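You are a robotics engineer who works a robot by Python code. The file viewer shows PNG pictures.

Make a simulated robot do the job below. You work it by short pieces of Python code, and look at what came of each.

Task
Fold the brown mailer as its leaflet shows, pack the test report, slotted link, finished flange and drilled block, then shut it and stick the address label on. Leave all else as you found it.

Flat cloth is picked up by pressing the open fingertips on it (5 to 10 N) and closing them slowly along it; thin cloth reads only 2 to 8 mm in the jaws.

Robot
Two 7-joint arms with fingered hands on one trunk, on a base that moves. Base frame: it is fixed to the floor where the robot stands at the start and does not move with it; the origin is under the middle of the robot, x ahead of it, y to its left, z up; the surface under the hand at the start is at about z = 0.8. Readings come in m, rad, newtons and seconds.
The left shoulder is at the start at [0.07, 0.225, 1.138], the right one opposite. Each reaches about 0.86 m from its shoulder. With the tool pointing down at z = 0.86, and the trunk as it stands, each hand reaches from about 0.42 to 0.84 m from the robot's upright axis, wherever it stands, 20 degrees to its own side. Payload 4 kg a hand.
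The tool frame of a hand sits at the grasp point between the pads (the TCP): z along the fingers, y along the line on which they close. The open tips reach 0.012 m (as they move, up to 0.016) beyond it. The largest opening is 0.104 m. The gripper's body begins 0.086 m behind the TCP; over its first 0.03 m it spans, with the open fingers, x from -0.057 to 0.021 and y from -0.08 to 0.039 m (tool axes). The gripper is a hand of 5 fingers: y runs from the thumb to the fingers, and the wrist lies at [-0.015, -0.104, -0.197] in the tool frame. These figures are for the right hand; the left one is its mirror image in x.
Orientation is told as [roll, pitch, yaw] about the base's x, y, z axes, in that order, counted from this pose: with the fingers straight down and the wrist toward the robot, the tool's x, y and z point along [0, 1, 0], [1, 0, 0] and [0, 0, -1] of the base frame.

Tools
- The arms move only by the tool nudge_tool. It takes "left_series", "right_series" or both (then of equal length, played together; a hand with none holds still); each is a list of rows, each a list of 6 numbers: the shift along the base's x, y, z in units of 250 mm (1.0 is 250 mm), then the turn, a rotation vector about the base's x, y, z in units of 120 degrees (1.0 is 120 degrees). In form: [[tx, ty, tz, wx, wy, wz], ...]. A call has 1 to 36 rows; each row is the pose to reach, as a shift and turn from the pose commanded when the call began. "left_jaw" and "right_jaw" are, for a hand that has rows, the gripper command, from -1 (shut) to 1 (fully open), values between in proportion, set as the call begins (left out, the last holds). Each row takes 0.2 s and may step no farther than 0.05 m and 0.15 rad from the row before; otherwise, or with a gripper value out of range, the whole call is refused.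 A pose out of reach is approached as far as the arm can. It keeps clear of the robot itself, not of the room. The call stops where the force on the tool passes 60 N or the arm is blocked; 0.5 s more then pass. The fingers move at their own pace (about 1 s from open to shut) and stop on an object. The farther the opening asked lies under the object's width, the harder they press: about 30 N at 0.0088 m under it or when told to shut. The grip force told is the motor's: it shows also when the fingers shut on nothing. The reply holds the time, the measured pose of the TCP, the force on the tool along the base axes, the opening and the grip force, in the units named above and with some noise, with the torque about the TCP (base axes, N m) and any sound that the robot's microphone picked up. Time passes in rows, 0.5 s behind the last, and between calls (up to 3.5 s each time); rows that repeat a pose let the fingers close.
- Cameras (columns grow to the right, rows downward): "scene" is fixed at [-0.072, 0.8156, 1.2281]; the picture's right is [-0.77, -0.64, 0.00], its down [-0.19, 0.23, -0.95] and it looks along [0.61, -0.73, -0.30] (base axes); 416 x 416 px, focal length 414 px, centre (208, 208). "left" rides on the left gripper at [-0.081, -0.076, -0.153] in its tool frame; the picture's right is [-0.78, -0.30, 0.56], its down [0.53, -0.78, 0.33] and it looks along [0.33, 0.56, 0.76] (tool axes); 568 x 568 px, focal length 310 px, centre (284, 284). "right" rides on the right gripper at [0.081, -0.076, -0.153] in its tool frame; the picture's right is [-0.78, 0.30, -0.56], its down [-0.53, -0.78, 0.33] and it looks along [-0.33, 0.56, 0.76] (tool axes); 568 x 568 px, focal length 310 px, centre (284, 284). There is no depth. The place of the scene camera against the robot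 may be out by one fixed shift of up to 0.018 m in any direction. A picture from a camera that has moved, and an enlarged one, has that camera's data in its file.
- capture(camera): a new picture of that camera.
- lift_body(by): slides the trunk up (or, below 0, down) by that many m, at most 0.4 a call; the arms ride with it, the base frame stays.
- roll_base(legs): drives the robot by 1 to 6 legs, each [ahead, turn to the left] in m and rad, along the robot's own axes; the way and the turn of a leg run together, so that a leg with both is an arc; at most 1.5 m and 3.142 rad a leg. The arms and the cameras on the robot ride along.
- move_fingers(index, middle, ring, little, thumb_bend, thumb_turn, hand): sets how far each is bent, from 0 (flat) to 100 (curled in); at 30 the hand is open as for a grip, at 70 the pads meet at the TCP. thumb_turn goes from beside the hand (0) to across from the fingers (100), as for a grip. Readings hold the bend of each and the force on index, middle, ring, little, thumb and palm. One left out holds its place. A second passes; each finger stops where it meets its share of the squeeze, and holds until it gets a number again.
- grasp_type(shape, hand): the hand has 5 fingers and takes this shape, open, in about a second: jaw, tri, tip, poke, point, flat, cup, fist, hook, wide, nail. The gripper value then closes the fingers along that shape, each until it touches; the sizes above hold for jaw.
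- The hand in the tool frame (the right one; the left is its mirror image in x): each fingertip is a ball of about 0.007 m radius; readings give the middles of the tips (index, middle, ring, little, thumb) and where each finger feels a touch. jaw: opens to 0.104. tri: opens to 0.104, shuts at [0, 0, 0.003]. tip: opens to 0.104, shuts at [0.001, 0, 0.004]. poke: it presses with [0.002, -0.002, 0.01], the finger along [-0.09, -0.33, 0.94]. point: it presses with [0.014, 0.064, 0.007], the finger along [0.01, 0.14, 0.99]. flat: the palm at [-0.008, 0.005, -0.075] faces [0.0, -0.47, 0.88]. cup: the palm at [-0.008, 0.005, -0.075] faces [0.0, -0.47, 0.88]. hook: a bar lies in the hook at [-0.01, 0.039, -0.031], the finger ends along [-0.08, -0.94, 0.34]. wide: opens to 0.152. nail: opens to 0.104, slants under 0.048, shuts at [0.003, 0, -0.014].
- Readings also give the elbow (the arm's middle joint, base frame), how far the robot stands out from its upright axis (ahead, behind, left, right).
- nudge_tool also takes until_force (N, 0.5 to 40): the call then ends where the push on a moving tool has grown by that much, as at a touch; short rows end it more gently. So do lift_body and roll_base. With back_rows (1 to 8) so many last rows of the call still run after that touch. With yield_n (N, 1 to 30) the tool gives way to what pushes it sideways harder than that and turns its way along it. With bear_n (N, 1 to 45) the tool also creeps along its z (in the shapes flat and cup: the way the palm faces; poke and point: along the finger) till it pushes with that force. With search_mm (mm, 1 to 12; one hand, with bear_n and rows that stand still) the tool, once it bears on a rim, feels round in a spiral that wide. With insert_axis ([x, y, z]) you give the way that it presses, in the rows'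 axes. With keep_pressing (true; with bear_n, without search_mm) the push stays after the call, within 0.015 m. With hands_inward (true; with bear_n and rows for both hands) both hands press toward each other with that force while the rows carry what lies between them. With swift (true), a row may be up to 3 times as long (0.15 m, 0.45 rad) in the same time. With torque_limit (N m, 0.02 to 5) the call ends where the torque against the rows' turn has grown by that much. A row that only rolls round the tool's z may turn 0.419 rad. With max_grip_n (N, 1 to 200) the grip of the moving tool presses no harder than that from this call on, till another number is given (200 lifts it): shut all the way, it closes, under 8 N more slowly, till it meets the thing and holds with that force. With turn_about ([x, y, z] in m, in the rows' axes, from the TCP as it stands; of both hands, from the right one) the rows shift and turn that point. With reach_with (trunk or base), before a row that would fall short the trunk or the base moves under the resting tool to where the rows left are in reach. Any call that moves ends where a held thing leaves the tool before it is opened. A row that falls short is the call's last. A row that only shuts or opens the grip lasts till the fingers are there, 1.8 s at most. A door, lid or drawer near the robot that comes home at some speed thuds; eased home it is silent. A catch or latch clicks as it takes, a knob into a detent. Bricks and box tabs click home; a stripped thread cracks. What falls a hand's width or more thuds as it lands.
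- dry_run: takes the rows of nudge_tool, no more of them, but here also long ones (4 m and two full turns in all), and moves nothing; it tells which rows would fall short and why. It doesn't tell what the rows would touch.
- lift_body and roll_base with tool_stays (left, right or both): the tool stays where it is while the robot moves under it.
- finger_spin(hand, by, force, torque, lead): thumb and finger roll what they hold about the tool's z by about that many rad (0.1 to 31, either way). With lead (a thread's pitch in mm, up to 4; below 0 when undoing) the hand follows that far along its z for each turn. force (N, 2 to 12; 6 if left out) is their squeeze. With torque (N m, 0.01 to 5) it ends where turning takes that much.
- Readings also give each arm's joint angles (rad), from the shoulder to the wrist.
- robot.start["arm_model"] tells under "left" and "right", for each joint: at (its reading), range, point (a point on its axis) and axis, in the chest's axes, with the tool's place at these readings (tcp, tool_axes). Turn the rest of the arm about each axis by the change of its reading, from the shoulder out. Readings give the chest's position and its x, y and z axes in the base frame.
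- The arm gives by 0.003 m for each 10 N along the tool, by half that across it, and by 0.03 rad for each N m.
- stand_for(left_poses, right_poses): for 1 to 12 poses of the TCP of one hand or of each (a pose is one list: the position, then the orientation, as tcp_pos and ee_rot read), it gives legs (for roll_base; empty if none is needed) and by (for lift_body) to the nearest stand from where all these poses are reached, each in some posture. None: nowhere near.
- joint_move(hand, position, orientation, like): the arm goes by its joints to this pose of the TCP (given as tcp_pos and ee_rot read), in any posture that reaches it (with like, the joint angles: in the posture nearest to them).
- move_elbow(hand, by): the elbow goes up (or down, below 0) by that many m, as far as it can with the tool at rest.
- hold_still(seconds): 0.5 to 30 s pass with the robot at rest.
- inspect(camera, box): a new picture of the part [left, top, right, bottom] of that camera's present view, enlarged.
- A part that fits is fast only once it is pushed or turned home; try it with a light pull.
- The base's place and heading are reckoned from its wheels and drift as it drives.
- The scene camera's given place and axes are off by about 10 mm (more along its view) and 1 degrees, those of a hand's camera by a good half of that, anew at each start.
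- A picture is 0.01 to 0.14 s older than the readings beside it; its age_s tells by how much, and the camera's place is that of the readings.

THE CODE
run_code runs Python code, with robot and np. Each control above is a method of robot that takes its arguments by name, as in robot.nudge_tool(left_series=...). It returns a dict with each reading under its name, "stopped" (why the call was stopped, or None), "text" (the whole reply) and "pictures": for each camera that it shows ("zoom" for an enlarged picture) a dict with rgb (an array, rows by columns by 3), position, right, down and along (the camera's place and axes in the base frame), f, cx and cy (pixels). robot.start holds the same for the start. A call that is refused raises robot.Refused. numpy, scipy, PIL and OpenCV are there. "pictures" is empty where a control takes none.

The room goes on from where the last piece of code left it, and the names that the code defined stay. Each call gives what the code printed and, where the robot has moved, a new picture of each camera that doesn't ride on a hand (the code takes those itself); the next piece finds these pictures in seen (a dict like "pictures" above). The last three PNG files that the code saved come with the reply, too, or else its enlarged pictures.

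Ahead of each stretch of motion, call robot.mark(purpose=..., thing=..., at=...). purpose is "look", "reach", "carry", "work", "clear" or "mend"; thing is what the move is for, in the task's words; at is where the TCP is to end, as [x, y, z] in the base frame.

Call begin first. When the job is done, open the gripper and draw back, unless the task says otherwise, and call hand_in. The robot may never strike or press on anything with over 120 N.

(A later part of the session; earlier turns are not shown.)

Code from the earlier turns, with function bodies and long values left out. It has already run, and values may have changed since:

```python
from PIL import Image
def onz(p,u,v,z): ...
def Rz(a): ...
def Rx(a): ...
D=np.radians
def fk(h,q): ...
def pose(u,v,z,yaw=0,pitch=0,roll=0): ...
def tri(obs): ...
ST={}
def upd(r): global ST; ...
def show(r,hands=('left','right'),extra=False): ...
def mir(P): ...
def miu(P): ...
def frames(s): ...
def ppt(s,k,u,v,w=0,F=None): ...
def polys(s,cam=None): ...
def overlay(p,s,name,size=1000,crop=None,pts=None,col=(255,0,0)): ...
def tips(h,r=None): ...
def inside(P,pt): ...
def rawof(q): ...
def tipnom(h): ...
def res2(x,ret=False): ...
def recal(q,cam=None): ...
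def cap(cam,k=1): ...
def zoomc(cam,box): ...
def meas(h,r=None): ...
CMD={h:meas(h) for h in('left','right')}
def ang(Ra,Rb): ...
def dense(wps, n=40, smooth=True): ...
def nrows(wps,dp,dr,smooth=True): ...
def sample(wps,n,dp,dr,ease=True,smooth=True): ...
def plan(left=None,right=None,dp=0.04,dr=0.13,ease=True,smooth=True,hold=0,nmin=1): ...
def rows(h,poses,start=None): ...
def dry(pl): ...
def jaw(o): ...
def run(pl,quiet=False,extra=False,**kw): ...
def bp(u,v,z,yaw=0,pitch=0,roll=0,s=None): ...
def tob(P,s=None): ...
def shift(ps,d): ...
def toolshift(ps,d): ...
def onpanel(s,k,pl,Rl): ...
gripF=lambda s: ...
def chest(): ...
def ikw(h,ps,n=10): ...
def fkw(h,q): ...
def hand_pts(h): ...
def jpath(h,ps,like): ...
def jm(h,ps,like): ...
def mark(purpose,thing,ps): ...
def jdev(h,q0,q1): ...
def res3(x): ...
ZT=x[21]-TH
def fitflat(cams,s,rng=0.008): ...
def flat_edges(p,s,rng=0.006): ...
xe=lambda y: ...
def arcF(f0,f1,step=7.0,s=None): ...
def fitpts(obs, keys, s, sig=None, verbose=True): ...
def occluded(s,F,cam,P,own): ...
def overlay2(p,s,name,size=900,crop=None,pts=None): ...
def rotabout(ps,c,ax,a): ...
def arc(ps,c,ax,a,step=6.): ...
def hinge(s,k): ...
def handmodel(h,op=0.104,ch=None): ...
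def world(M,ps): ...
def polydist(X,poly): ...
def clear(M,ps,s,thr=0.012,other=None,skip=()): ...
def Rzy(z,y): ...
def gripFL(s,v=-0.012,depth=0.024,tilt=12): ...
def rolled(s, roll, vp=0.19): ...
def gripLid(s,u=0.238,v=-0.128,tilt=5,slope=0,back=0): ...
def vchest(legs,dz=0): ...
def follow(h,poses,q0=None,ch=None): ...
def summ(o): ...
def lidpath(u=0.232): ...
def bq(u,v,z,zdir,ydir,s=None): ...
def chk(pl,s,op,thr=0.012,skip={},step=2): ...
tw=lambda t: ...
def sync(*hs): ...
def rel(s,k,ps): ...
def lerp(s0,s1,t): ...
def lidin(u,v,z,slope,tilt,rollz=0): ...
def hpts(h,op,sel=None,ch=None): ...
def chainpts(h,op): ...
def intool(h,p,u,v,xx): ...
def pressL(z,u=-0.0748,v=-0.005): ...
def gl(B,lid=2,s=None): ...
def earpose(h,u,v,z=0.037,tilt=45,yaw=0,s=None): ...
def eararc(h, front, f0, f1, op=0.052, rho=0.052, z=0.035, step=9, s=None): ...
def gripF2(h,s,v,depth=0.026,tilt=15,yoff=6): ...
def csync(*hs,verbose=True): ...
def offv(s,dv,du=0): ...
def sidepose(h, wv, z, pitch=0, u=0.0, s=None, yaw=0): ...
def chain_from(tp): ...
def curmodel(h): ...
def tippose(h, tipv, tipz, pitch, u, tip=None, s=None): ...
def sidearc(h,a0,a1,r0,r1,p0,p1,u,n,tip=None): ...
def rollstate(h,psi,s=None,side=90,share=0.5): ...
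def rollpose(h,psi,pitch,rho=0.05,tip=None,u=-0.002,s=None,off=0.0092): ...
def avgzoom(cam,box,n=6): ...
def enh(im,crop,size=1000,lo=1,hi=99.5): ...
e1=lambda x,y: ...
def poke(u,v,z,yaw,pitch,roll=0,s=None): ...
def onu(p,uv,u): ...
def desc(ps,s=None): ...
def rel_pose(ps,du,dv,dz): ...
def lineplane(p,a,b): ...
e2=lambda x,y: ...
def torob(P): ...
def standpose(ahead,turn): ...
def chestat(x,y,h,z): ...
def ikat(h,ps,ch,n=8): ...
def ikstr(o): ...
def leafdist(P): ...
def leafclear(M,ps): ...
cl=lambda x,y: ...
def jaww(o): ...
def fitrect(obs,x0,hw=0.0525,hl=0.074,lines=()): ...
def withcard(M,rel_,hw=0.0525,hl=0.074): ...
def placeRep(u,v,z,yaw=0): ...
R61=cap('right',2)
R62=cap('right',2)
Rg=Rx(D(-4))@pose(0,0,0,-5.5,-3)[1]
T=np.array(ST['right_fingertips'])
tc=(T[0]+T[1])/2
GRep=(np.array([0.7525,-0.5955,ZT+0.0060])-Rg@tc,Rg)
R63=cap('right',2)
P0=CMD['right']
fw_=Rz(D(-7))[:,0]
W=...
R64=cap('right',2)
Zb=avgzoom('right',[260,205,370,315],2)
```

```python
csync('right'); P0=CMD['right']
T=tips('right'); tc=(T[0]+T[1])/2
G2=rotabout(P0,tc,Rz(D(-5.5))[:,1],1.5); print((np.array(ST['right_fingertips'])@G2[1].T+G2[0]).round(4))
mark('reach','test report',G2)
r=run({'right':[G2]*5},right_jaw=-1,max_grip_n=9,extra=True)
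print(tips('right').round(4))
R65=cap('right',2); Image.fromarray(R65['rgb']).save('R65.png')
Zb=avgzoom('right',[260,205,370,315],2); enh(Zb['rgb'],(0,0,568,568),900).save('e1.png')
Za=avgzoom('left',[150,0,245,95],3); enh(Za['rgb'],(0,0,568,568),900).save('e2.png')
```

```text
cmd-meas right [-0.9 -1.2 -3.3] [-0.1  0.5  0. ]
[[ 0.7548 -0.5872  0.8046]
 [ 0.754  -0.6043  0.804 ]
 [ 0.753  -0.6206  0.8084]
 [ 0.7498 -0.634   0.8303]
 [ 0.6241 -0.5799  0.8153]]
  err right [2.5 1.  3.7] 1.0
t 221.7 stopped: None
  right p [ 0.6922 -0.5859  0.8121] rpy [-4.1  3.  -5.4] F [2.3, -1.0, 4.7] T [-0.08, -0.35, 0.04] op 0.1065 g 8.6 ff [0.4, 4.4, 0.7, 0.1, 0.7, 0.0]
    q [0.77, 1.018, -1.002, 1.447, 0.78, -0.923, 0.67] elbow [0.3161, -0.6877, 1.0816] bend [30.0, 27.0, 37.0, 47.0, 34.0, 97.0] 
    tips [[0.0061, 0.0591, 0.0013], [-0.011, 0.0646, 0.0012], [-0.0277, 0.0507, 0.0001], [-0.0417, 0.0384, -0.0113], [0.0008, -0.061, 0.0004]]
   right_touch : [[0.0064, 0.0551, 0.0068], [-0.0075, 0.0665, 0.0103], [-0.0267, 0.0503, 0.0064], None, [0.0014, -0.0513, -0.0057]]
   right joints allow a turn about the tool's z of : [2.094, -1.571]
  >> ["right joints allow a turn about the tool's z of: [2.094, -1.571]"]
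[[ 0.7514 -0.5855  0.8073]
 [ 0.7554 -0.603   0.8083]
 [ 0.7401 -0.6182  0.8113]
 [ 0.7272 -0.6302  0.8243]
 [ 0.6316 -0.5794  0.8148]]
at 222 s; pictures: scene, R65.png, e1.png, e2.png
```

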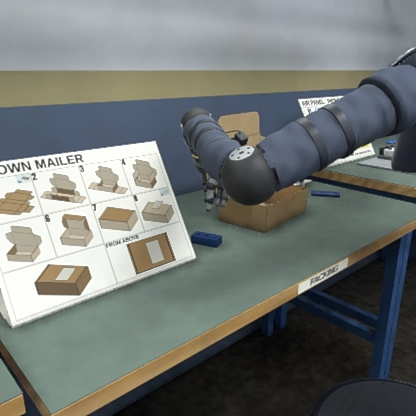

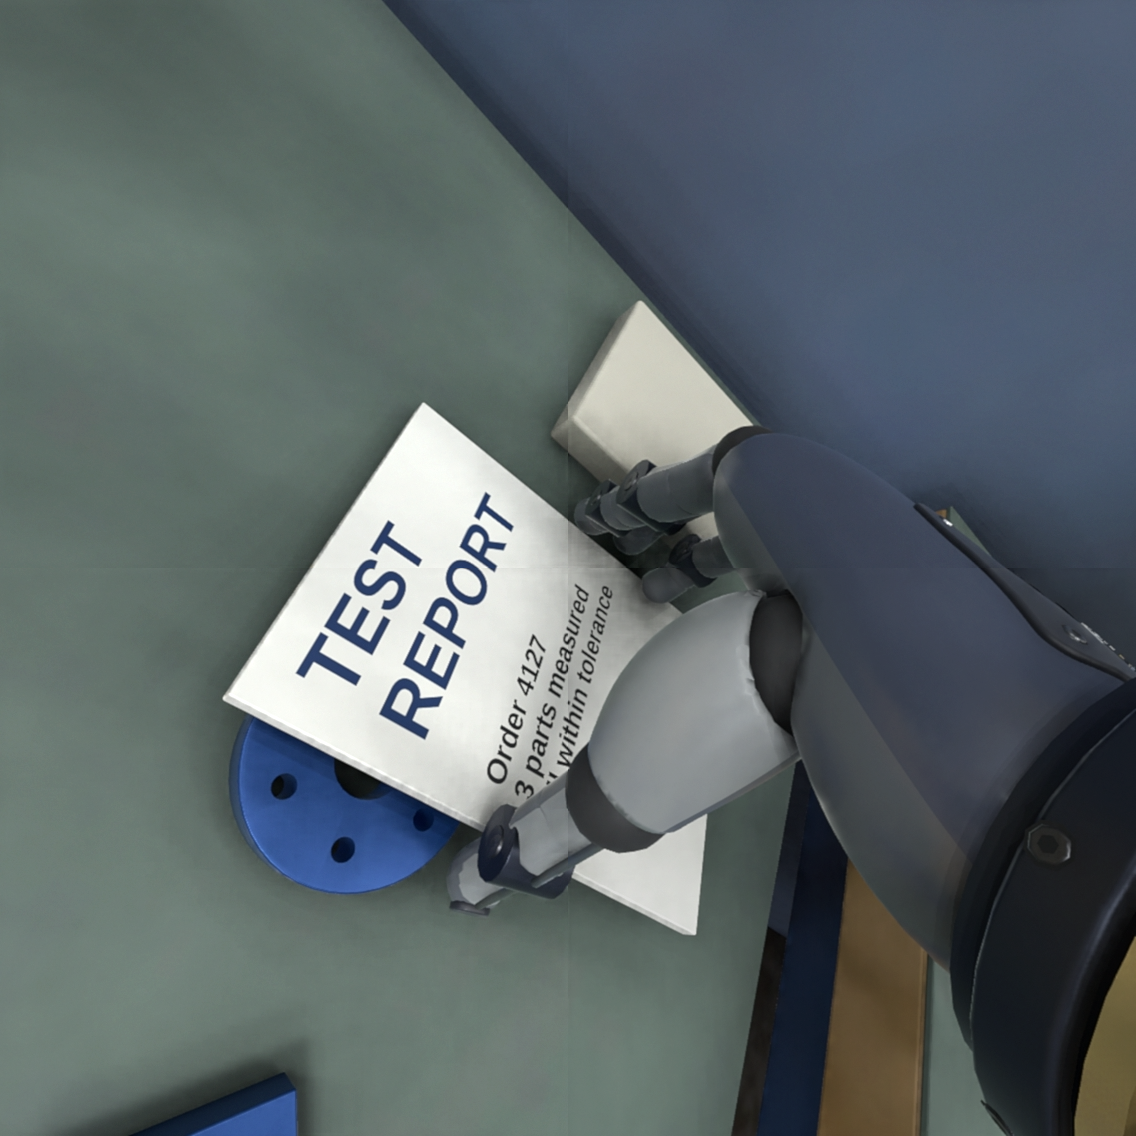

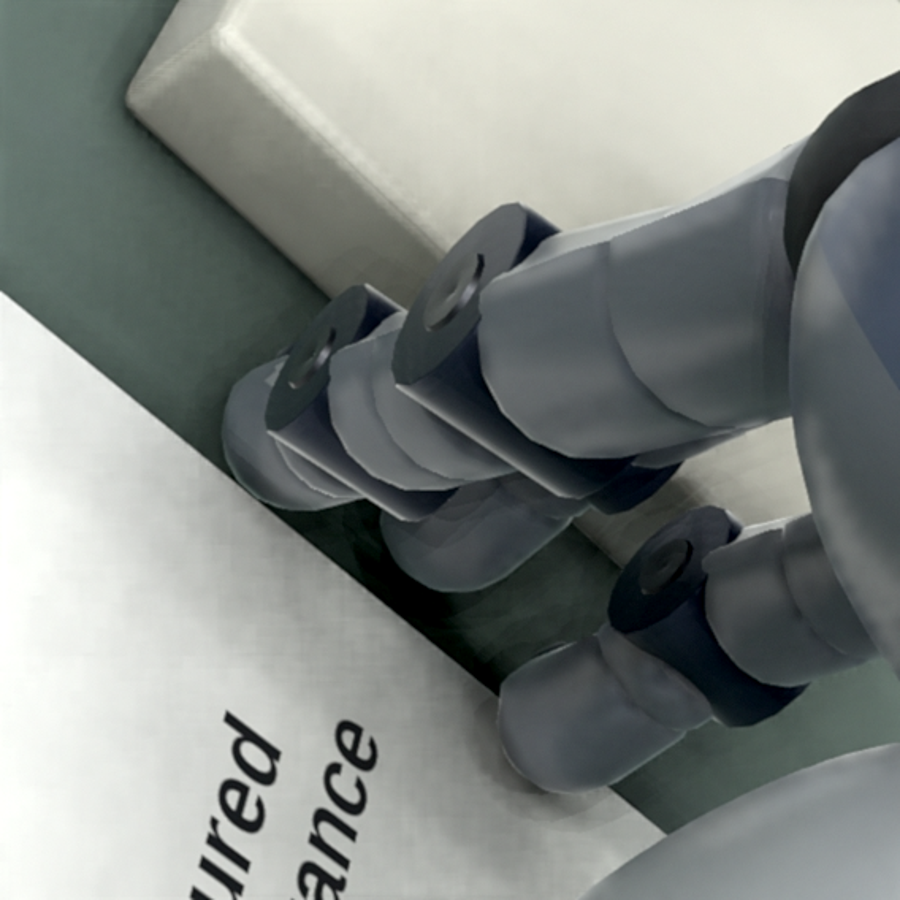

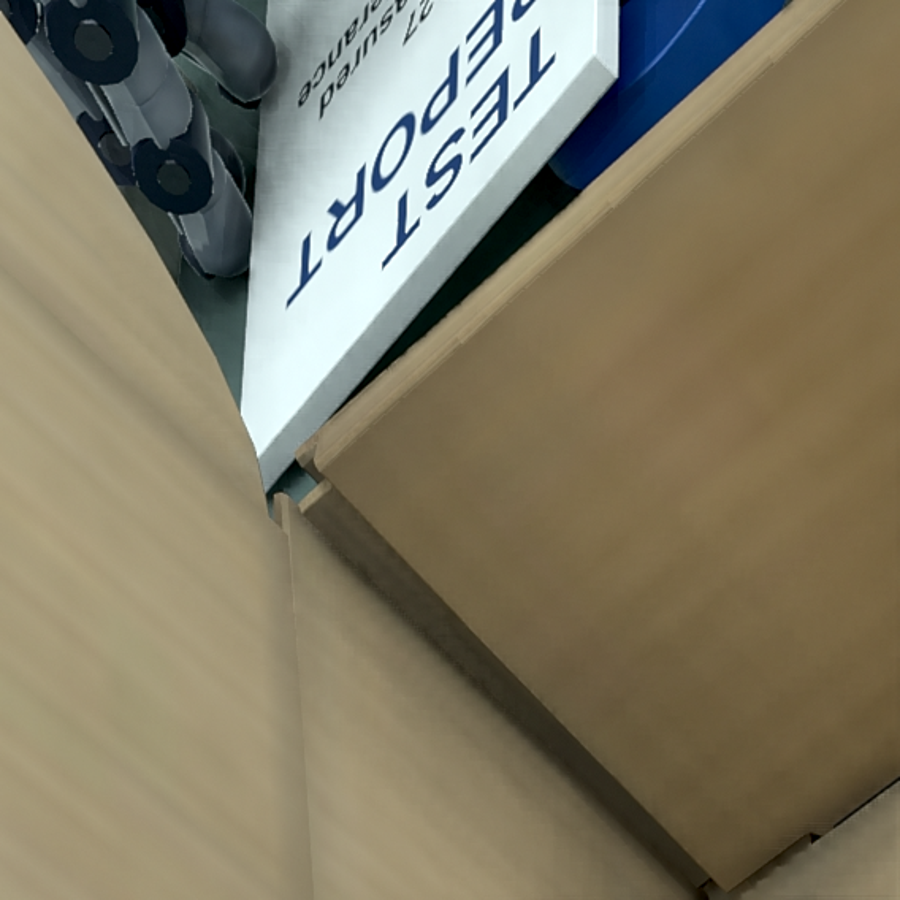

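```python
G3=shift(CMD['right'],[0,0,0.003])
r=run({'right':[G3]},quiet=True)
r=robot.move_fingers(index=35,middle=35,ring=22,little=20,thumb_bend=56,hand='right'); show(r,('right',),True)
print(tips('right').round(4))
R66=cap('right',2); Image.fromarray(R66['rgb']).save('R66.png')
Zb=avgzoom('right',[260,205,370,315],2); enh(Zb['rgb'],(0,0,568,568),900).save('e1.png')
Za=avgzoom('left',[150,0,245,95],3); enh(Za['rgb'],(0,0,568,568),900).save('e2.png')
```

```text
>> ["right joints allow a turn about the tool's z of: [2.094, -1.571]"]
t 223.4 stopped: None
  right p [ 0.6911 -0.5863  0.8162] rpy [-4.1  3.4 -5.4] F [-0.8, 1.2, 4.6] T [-0.02, -0.23, -0.05] op 0.102 g 5.3 ff [1.0, 4.7, 0.0, 0.1, 4.9, 0.1]
    q [0.773, 1.019, -1.002, 1.449, 0.787, -0.932, 0.667] elbow [0.318, -0.6854, 1.0812] bend [29.0, 30.0, 25.0, 27.0, 34.0, 97.0] 
    tips [[0.0063, 0.0618, 0.001], [-0.0105, 0.0604, 0.0031], [-0.0276, 0.0661, -0.0028], [-0.0449, 0.0598, -0.0213], [0.0012, -0.056, 0.0037]]
   right_touch : [[0.0062, 0.0556, 0.0056], [-0.0084, 0.0574, 0.0078], None, None, [0.002, -0.0478, -0.0049]]
[[ 0.753  -0.5859  0.8111]
 [ 0.75   -0.6026  0.8102]
 [ 0.7545 -0.6197  0.817 ]
 [ 0.7479 -0.6351  0.837 ]
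 [ 0.6353 -0.5801  0.8158]]
at 223 s; pictures: scene, R66.png, e1.png, e2.png
```

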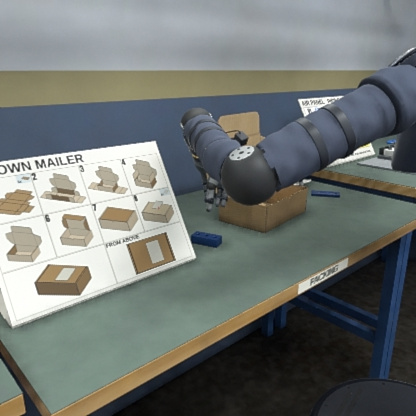

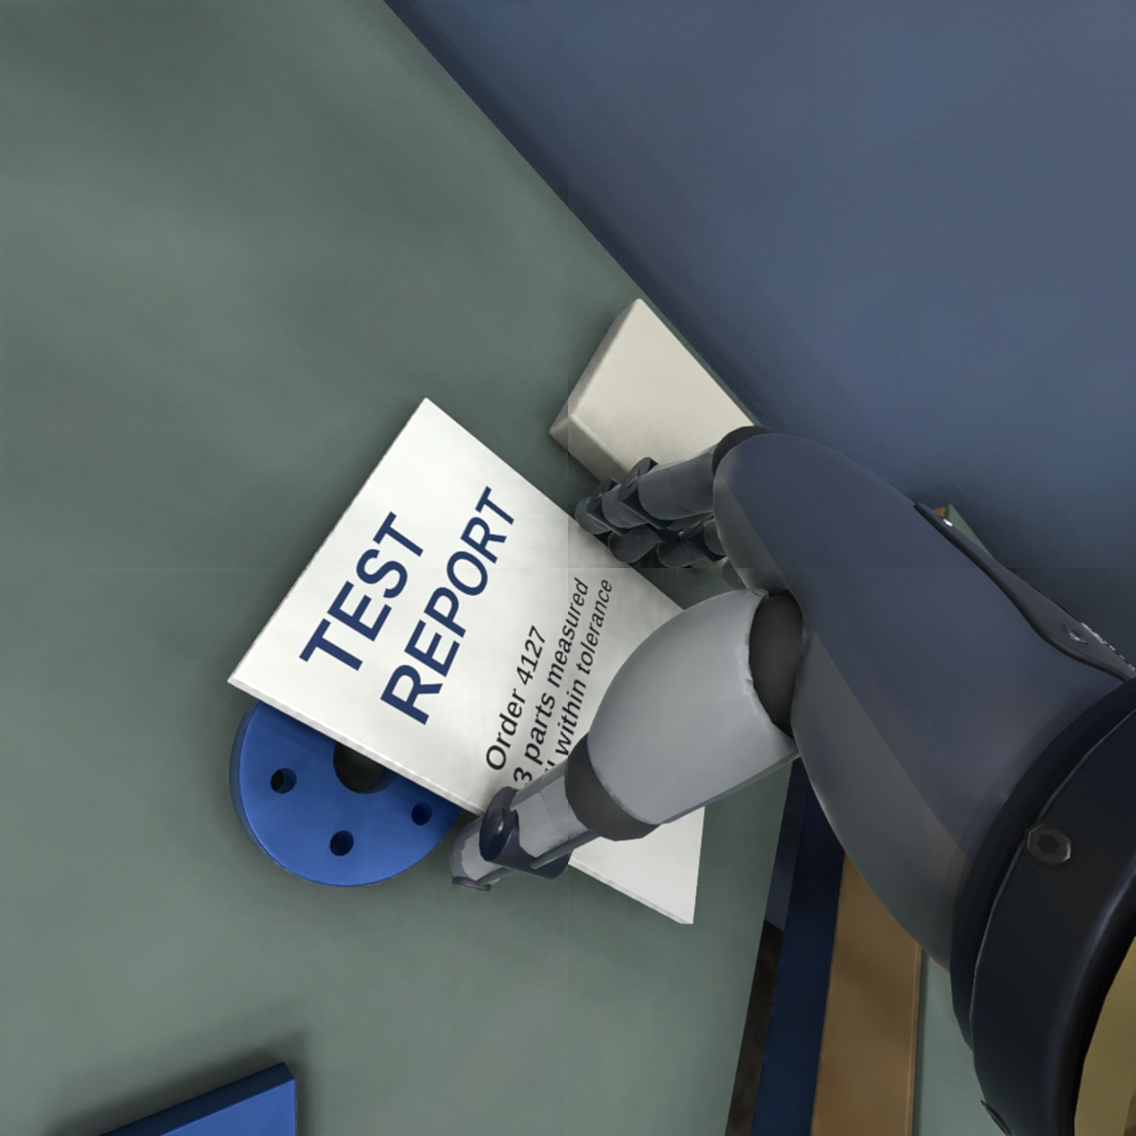

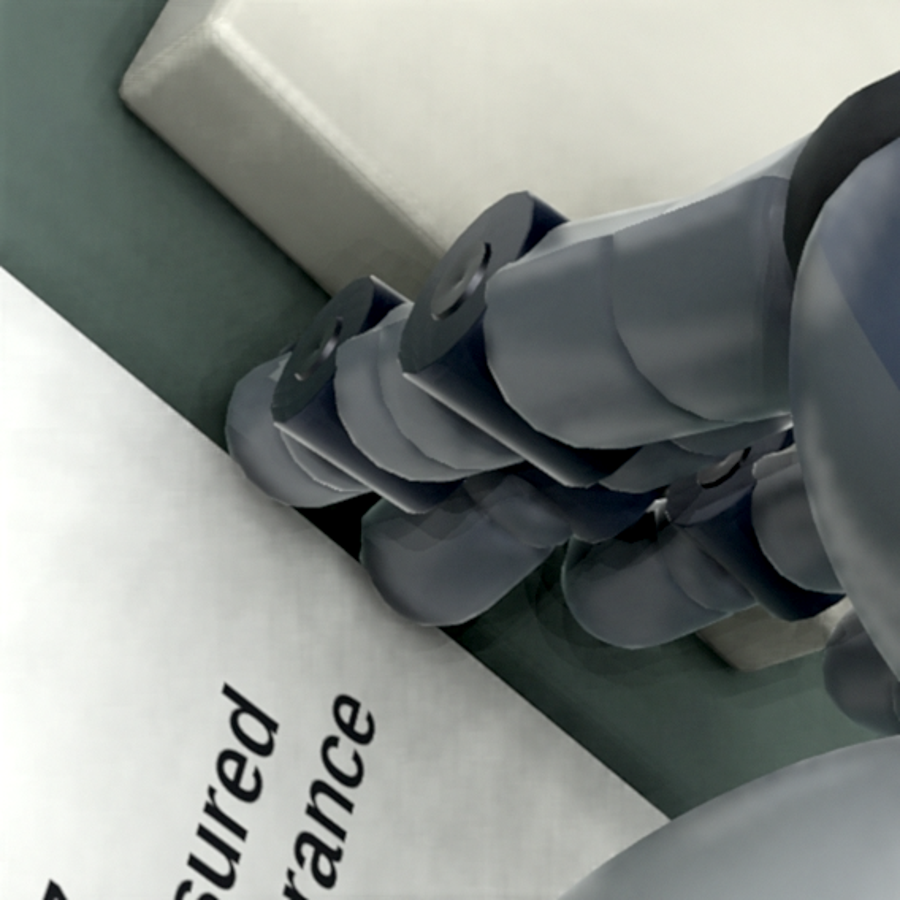

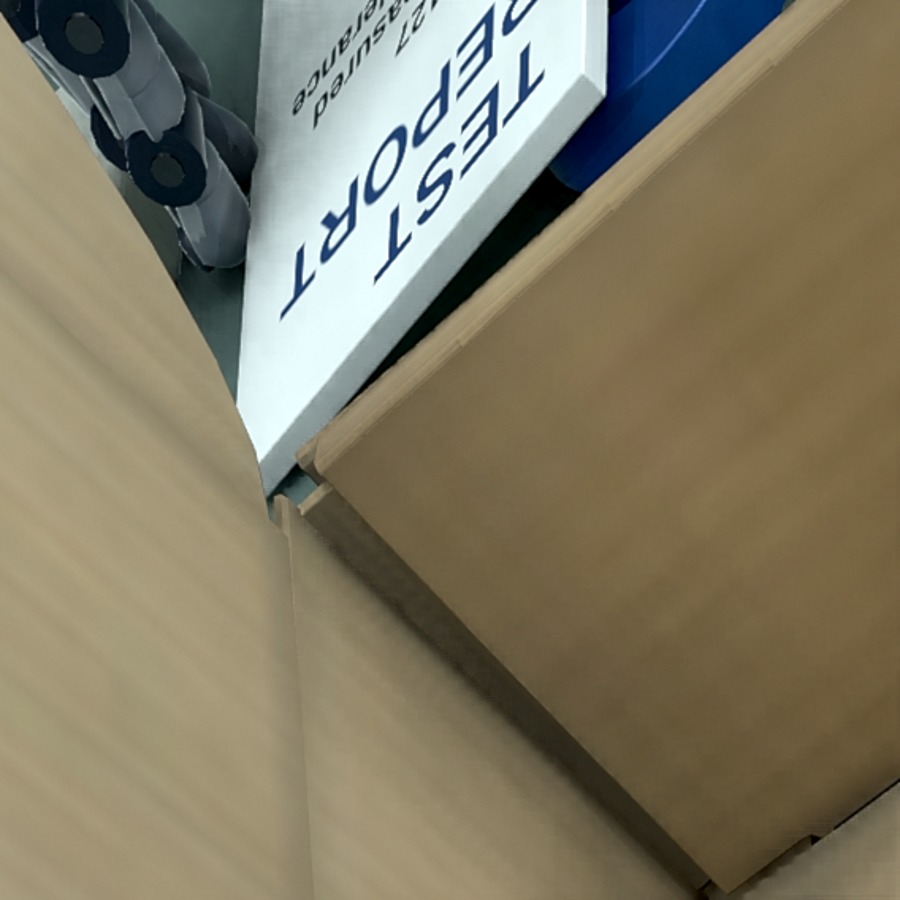

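```python
mark('mend','test report',CMD['right'])
r=robot.move_fingers(index=25,middle=25,hand='right'); show(r,('right',),True)
print(tips('right').round(4))
csync('right'); P0=CMD['right']
T=np.array(ST['right_fingertips']); tl=(T[0]+T[1])/2
Rg=Rx(D(-3))@pose(0,0,0,-5.5,-5)[1]
tw=tips('right'); tc=(tw[0]+tw[1])/2
G4=(np.array([tc[0]-0.0005,tc[1],ZT+0.0068])-Rg@tl,Rg); print((T@Rg.T+G4[0]).round(4))
pl=plan(right=[G4],dp=0.003,ease=False)
r=run(pl,until_force=2.5,extra=True)
print(tips('right').round(4))
Zb=avgzoom('right',[260,205,370,315],2); enh(Zb['rgb'],(0,0,568,568),900).save('e1.png')
Za=avgzoom('left',[150,0,245,95],3); enh(Za['rgb'],(0,0,568,568),900).save('e2.png')
```

```text
t 224.7 stopped: None
  right p [ 0.6904 -0.5861  0.8133] rpy [-4.   3.6 -5.5] F [0.0, -0.3, 3.6] T [-0.08, -0.25, -0.02] op 0.1053 g 1.7 ff [0.0, 3.6, 0.0, 0.0, 0.2, 0.0]
    q [0.775, 1.018, -1.002, 1.447, 0.789, -0.935, 0.665] elbow [0.318, -0.6854, 1.0812] bend [26.0, 25.0, 22.0, 22.0, 33.0, 97.0] 
    tips [[0.0066, 0.064, 0.0009], [-0.0112, 0.0681, 0.002], [-0.0276, 0.0707, -0.0041], [-0.0456, 0.064, -0.0242], [0.0015, -0.0565, 0.0016]]
   right_touch : [None, [-0.0074, 0.0723, 0.009], None, None, None]
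[[ 0.7545 -0.5857  0.808 ]
 [ 0.7569 -0.6039  0.8079]
 [ 0.7584 -0.62    0.8149]
 [ 0.7515 -0.636   0.8366]
 [ 0.6343 -0.5793  0.8151]]
  cmd-meas right [-1.  -0.2 -2.5] [ 0.1  0.2 -0.3]
[[ 0.7541 -0.5857  0.807 ]
 [ 0.7563 -0.6039  0.8065]
 [ 0.7579 -0.6202  0.8132]
 [ 0.7513 -0.6365  0.8347]
 [ 0.634  -0.5788  0.8164]]
  err right [ 0.5 -0.6  1.9] 0.4
t 225.4 stopped: None
  right p [ 0.6906 -0.5864  0.8154] rpy [-3.3  4.8 -5.6] F [0.0, 0.3, 2.7] T [-0.01, -0.13, -0.01] op 0.1053 g 1.0 ff [0.1, 2.4, 0.0, 0.0, 0.1, 0.0]
    q [0.784, 1.016, -1.0, 1.435, 0.826, -0.948, 0.641] elbow [0.3147, -0.6862, 1.0817] bend [26.0, 25.0, 22.0, 19.0, 33.0, 97.0] 
    tips [[0.0066, 0.064, 0.0009], [-0.0114, 0.0682, 0.0037], [-0.0276, 0.0707, -0.0041], [-0.0456, 0.064, -0.0242], [0.0019, -0.0556, 0.0027]]
   right_touch : [None, [-0.0081, 0.0717, 0.0102], None, None, None]
   right joints allow a turn about the tool's z of : [2.094, -1.396]
  >> ["right joints allow a turn about the tool's z of: [2.094, -1.396]"]
[[ 0.7546 -0.5861  0.8088]
 [ 0.7569 -0.6045  0.8067]
 [ 0.7585 -0.6205  0.8152]
 [ 0.752  -0.6367  0.8368]
 [ 0.6354 -0.5793  0.8172]]
at 225 s; pictures: scene, e1.png, e2.png
```

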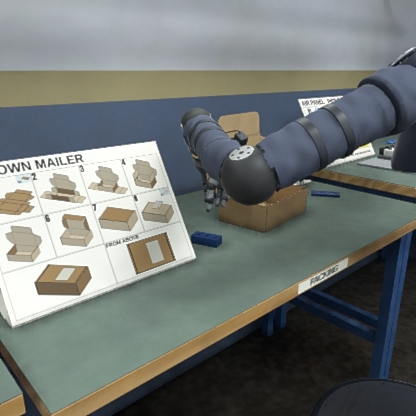

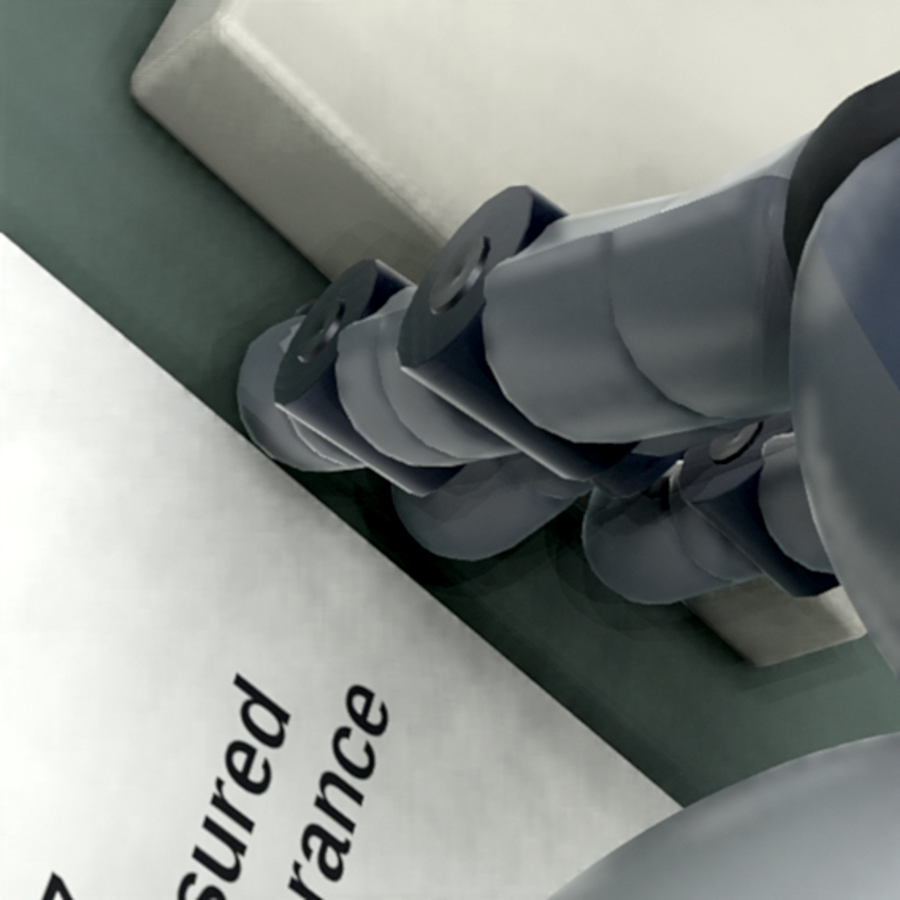

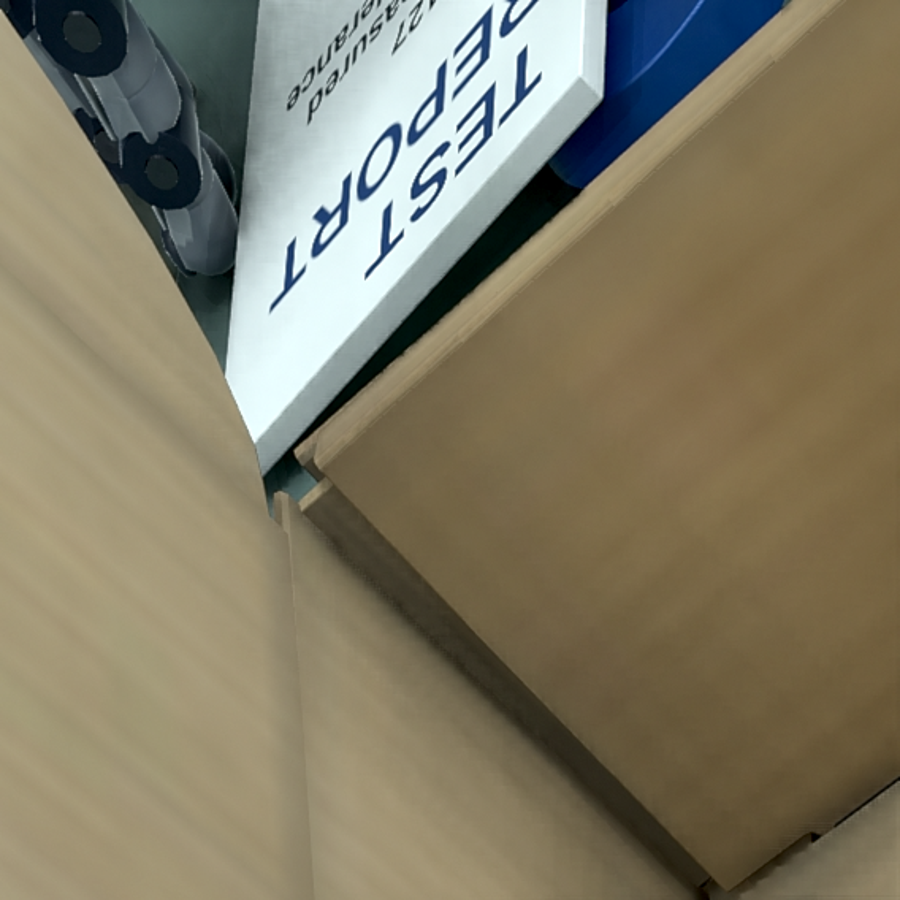

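```python
r=robot.move_fingers(index=29,middle=30,thumb_bend=54,hand='right'); show(r,('right',),True)
print(tips('right').round(4))
Zb=avgzoom('right',[260,205,370,315],2); enh(Zb['rgb'],(0,0,568,568),900).save('e1.png')
R67=cap('right',2); Image.fromarray(R67['rgb']).save('R67.png')
```

```text
t 226.5 stopped: None
  right p [ 0.691  -0.5863  0.8154] rpy [-3.3  4.5 -5.4] F [1.2, 0.2, 1.9] T [-0.03, -0.17, -0.01] op 0.1005 g 2.2 ff [1.9, 1.6, 0.1, 0.0, 1.2, 0.0]
    q [0.785, 1.014, -0.998, 1.433, 0.826, -0.946, 0.639] elbow [0.3147, -0.6862, 1.0817] bend [29.0, 26.0, 22.0, 21.0, 35.0, 96.0] 
    tips [[0.0073, 0.0624, 0.0013], [-0.0106, 0.0649, 0.0031], [-0.0276, 0.0707, -0.0041], [-0.0461, 0.063, -0.0231], [0.0029, -0.0536, 0.0029]]
   right_touch : [[0.008, 0.0582, 0.0064], [-0.0061, 0.069, 0.0107], None, None, [0.0034, -0.0465, 0.0007]]
[[ 0.7535 -0.585   0.8088]
 [ 0.7542 -0.6031  0.8078]
 [ 0.759  -0.6202  0.8155]
 [ 0.7513 -0.637   0.836 ]
 [ 0.6378 -0.5785  0.8166]]
at 227 s; pictures: scene, e1.png, R67.png
```

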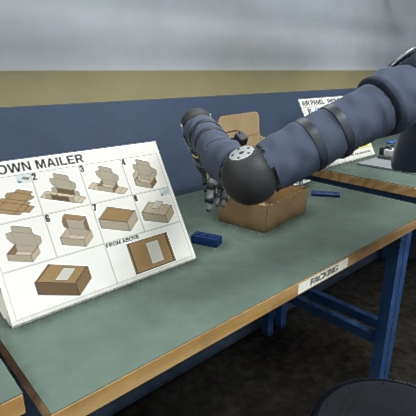

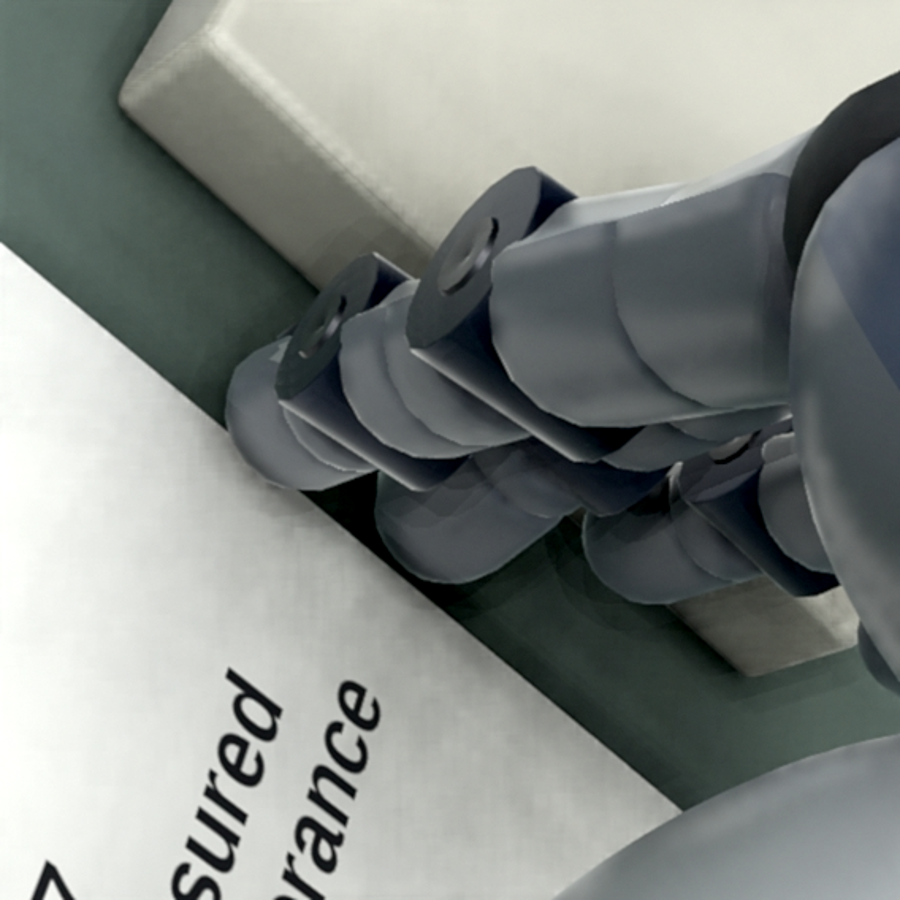

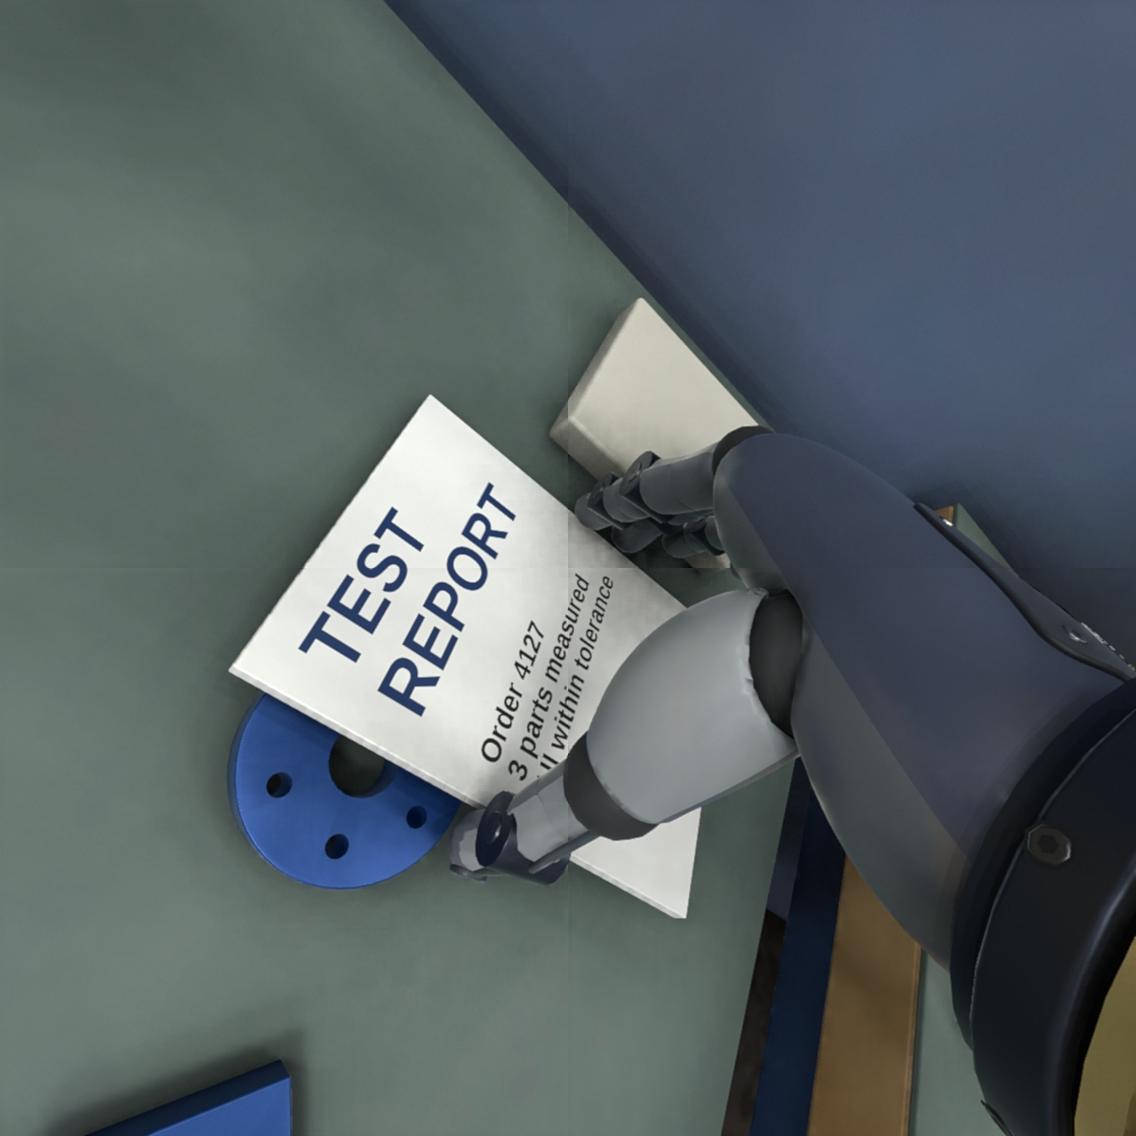

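```python
csync('right'); P0=CMD['right']
pm,Rm_=meas('right'); nail=pm+Rm_@[-0.004,0.068,0.0105]
axp=Rz(D(-5.5))[:,1]; axr=Rz(D(-5.5))[:,0]
def dragpose(a,t):
    q=rotabout(P0,nail,axp,a*8.5); q=rotabout(q,nail,axr,-a*2.5); return shift(q,np.array([-0.038,0.033,0])*t)
W=[dragpose(0.35,0),dragpose(0.7,0.03),dragpose(1,0.14)]+[dragpose(1,t) for t in (0.3,0.48,0.66,0.82,0.94,1)]
T=np.array(ST['right_fingertips']); print((T@W[-1][1].T+W[-1][0]).round(4))
mark('mend','test report',W[-1])
r=run({'right':W},extra=True)
print(tips('right').round(4))
R68=cap('right',2); Image.fromarray(R68['rgb']).save('R68.png')
Za=avgzoom('left',[150,0,245,95],3); enh(Za['rgb'],(0,0,568,568),900).save('e2.png')
```

```text
cmd-meas right [-1.1  0.  -1.3] [ 0.1  0.6 -0.4]
[[ 0.7155 -0.5521  0.8072]
 [ 0.7159 -0.5703  0.8066]
 [ 0.7218 -0.5872  0.8139]
 [ 0.7173 -0.6033  0.8359]
 [ 0.6027 -0.544   0.8333]]
  err right [0.7 1.3 1.4] 0.6
t 228.8 stopped: None
  right p [ 0.6556 -0.5512  0.8252] rpy [-5.8 13.1 -6.1] F [1.8, -0.7, 3.3] T [-0.05, -0.21, -0.02] op 0.0997 g 3.1 ff [1.7, 1.9, 0.0, 0.1, 1.6, 0.0]
    q [0.826, 0.995, -1.019, 1.538, 0.857, -1.182, 0.681] elbow [0.326, -0.6803, 1.0844] bend [27.0, 28.0, 22.0, 20.0, 38.0, 97.0] 
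    tips [[0.0078, 0.0621, 0.0019], [-0.0111, 0.0614, 0.0038], [-0.0276, 0.0707, -0.0041], [-0.046, 0.0638, -0.0242], [0.0041, -0.053, 0.002]]
   right_touch : [[0.0088, 0.0583, 0.006], [-0.0104, 0.0609, 0.0088], None, None, [0.0017, -0.0457, 0.0018]]
   right joints allow a turn about the tool's z of : [2.094, -1.745]
  >> ["right joints allow a turn about the tool's z of: [2.094, -1.745]"]
[[ 0.7159 -0.55    0.8085]
 [ 0.7133 -0.5688  0.8087]
 [ 0.7228 -0.5855  0.8158]
 [ 0.7193 -0.6015  0.8387]
 [ 0.6041 -0.5418  0.8349]]
at 229 s; pictures: scene, R68.png, e2.png
```

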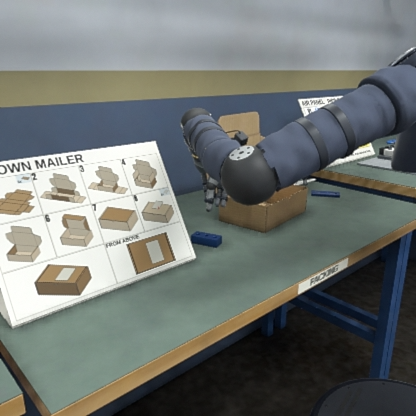

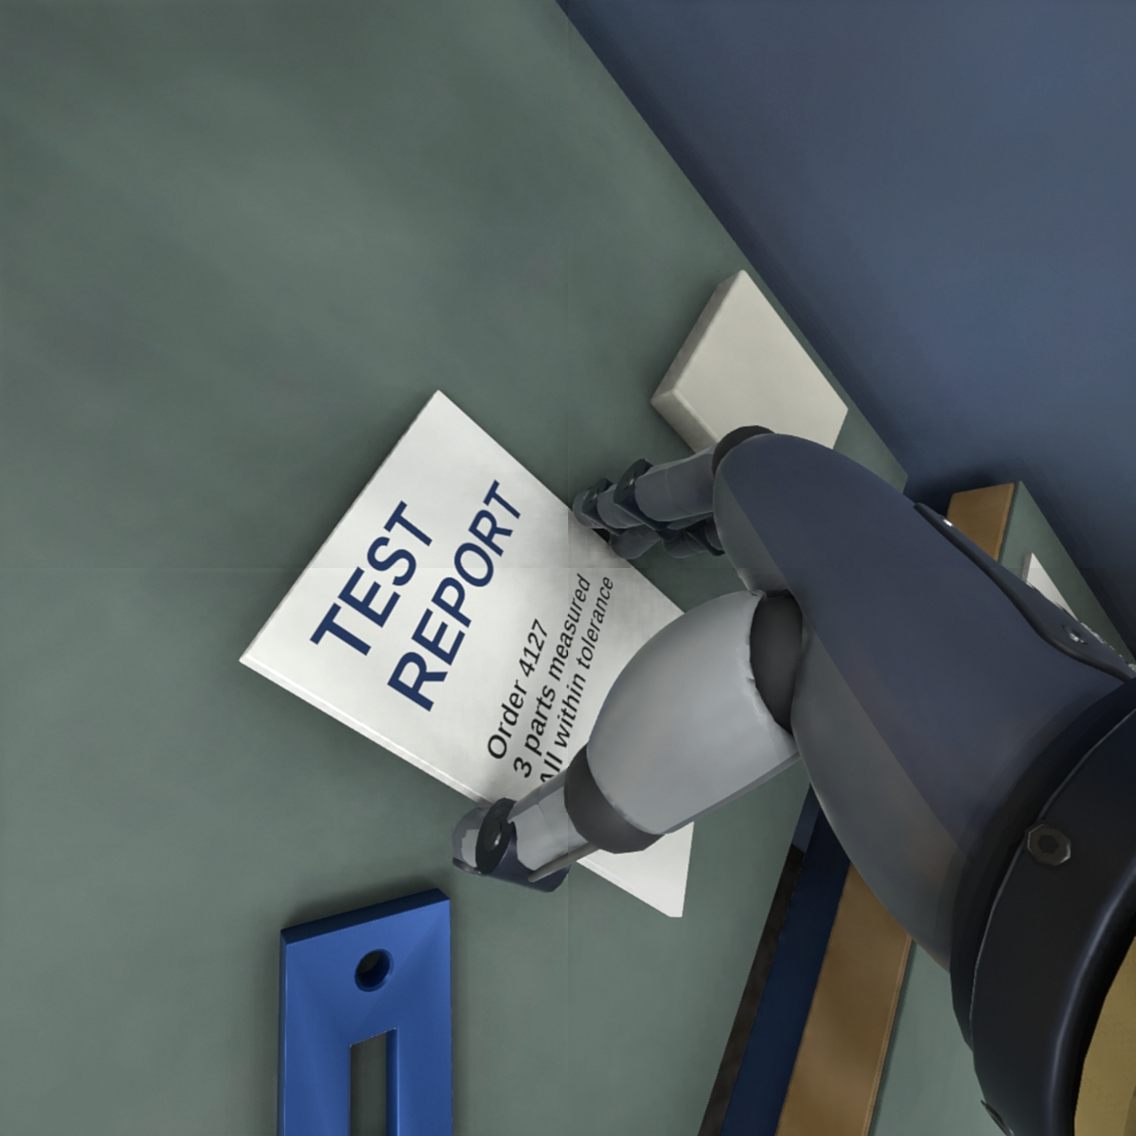

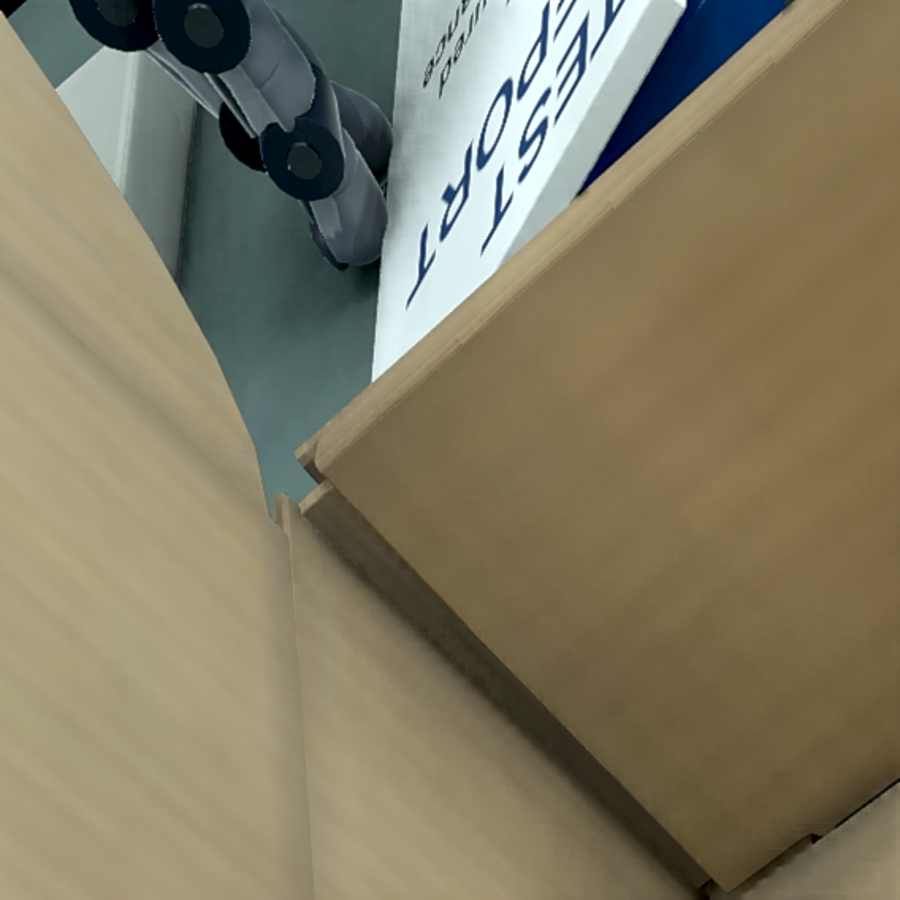

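```python
import inspect as _insp
R69=cap('right',3); S69=cap('scene',2); L69=cap('left',2)
Image.fromarray(R69['rgb']).resize((1100,1100)).save('r69.png'); Image.fromarray(S69['rgb']).save('s69.png'); Image.fromarray(L69['rgb']).save('l69.png')
print(R69['rgb'].shape, R69['position'])
print(tips('right').round(4)); print(ST['right_bend'],ST['right_finger forces'],ST['right_ft_force'])
print(desc(CMD['right']) if callable(desc) else '', CMD['right'][0])
```

```text
(1704, 1704, 3) [ 0.6204 -0.4554  0.9869]
[[ 0.7159 -0.55    0.8085]
 [ 0.7133 -0.5688  0.8087]
 [ 0.7228 -0.5855  0.8158]
 [ 0.7193 -0.6015  0.8387]
 [ 0.6041 -0.5418  0.8349]]
[27.0, 28.0, 22.0, 20.0, 38.0, 97.0] [1.7, 1.9, 0.0, 0.1, 1.6, 0.0] [1.8, -0.7, 3.3]
p [ 0.071 -0.327  0.024] z [-0.24 -0.07 -0.97] y [ 0.96 -0.13 -0.23] [ 0.6549 -0.5525  0.8238]
at 229 s; pictures: r69.png, s69.png, l69.png
```

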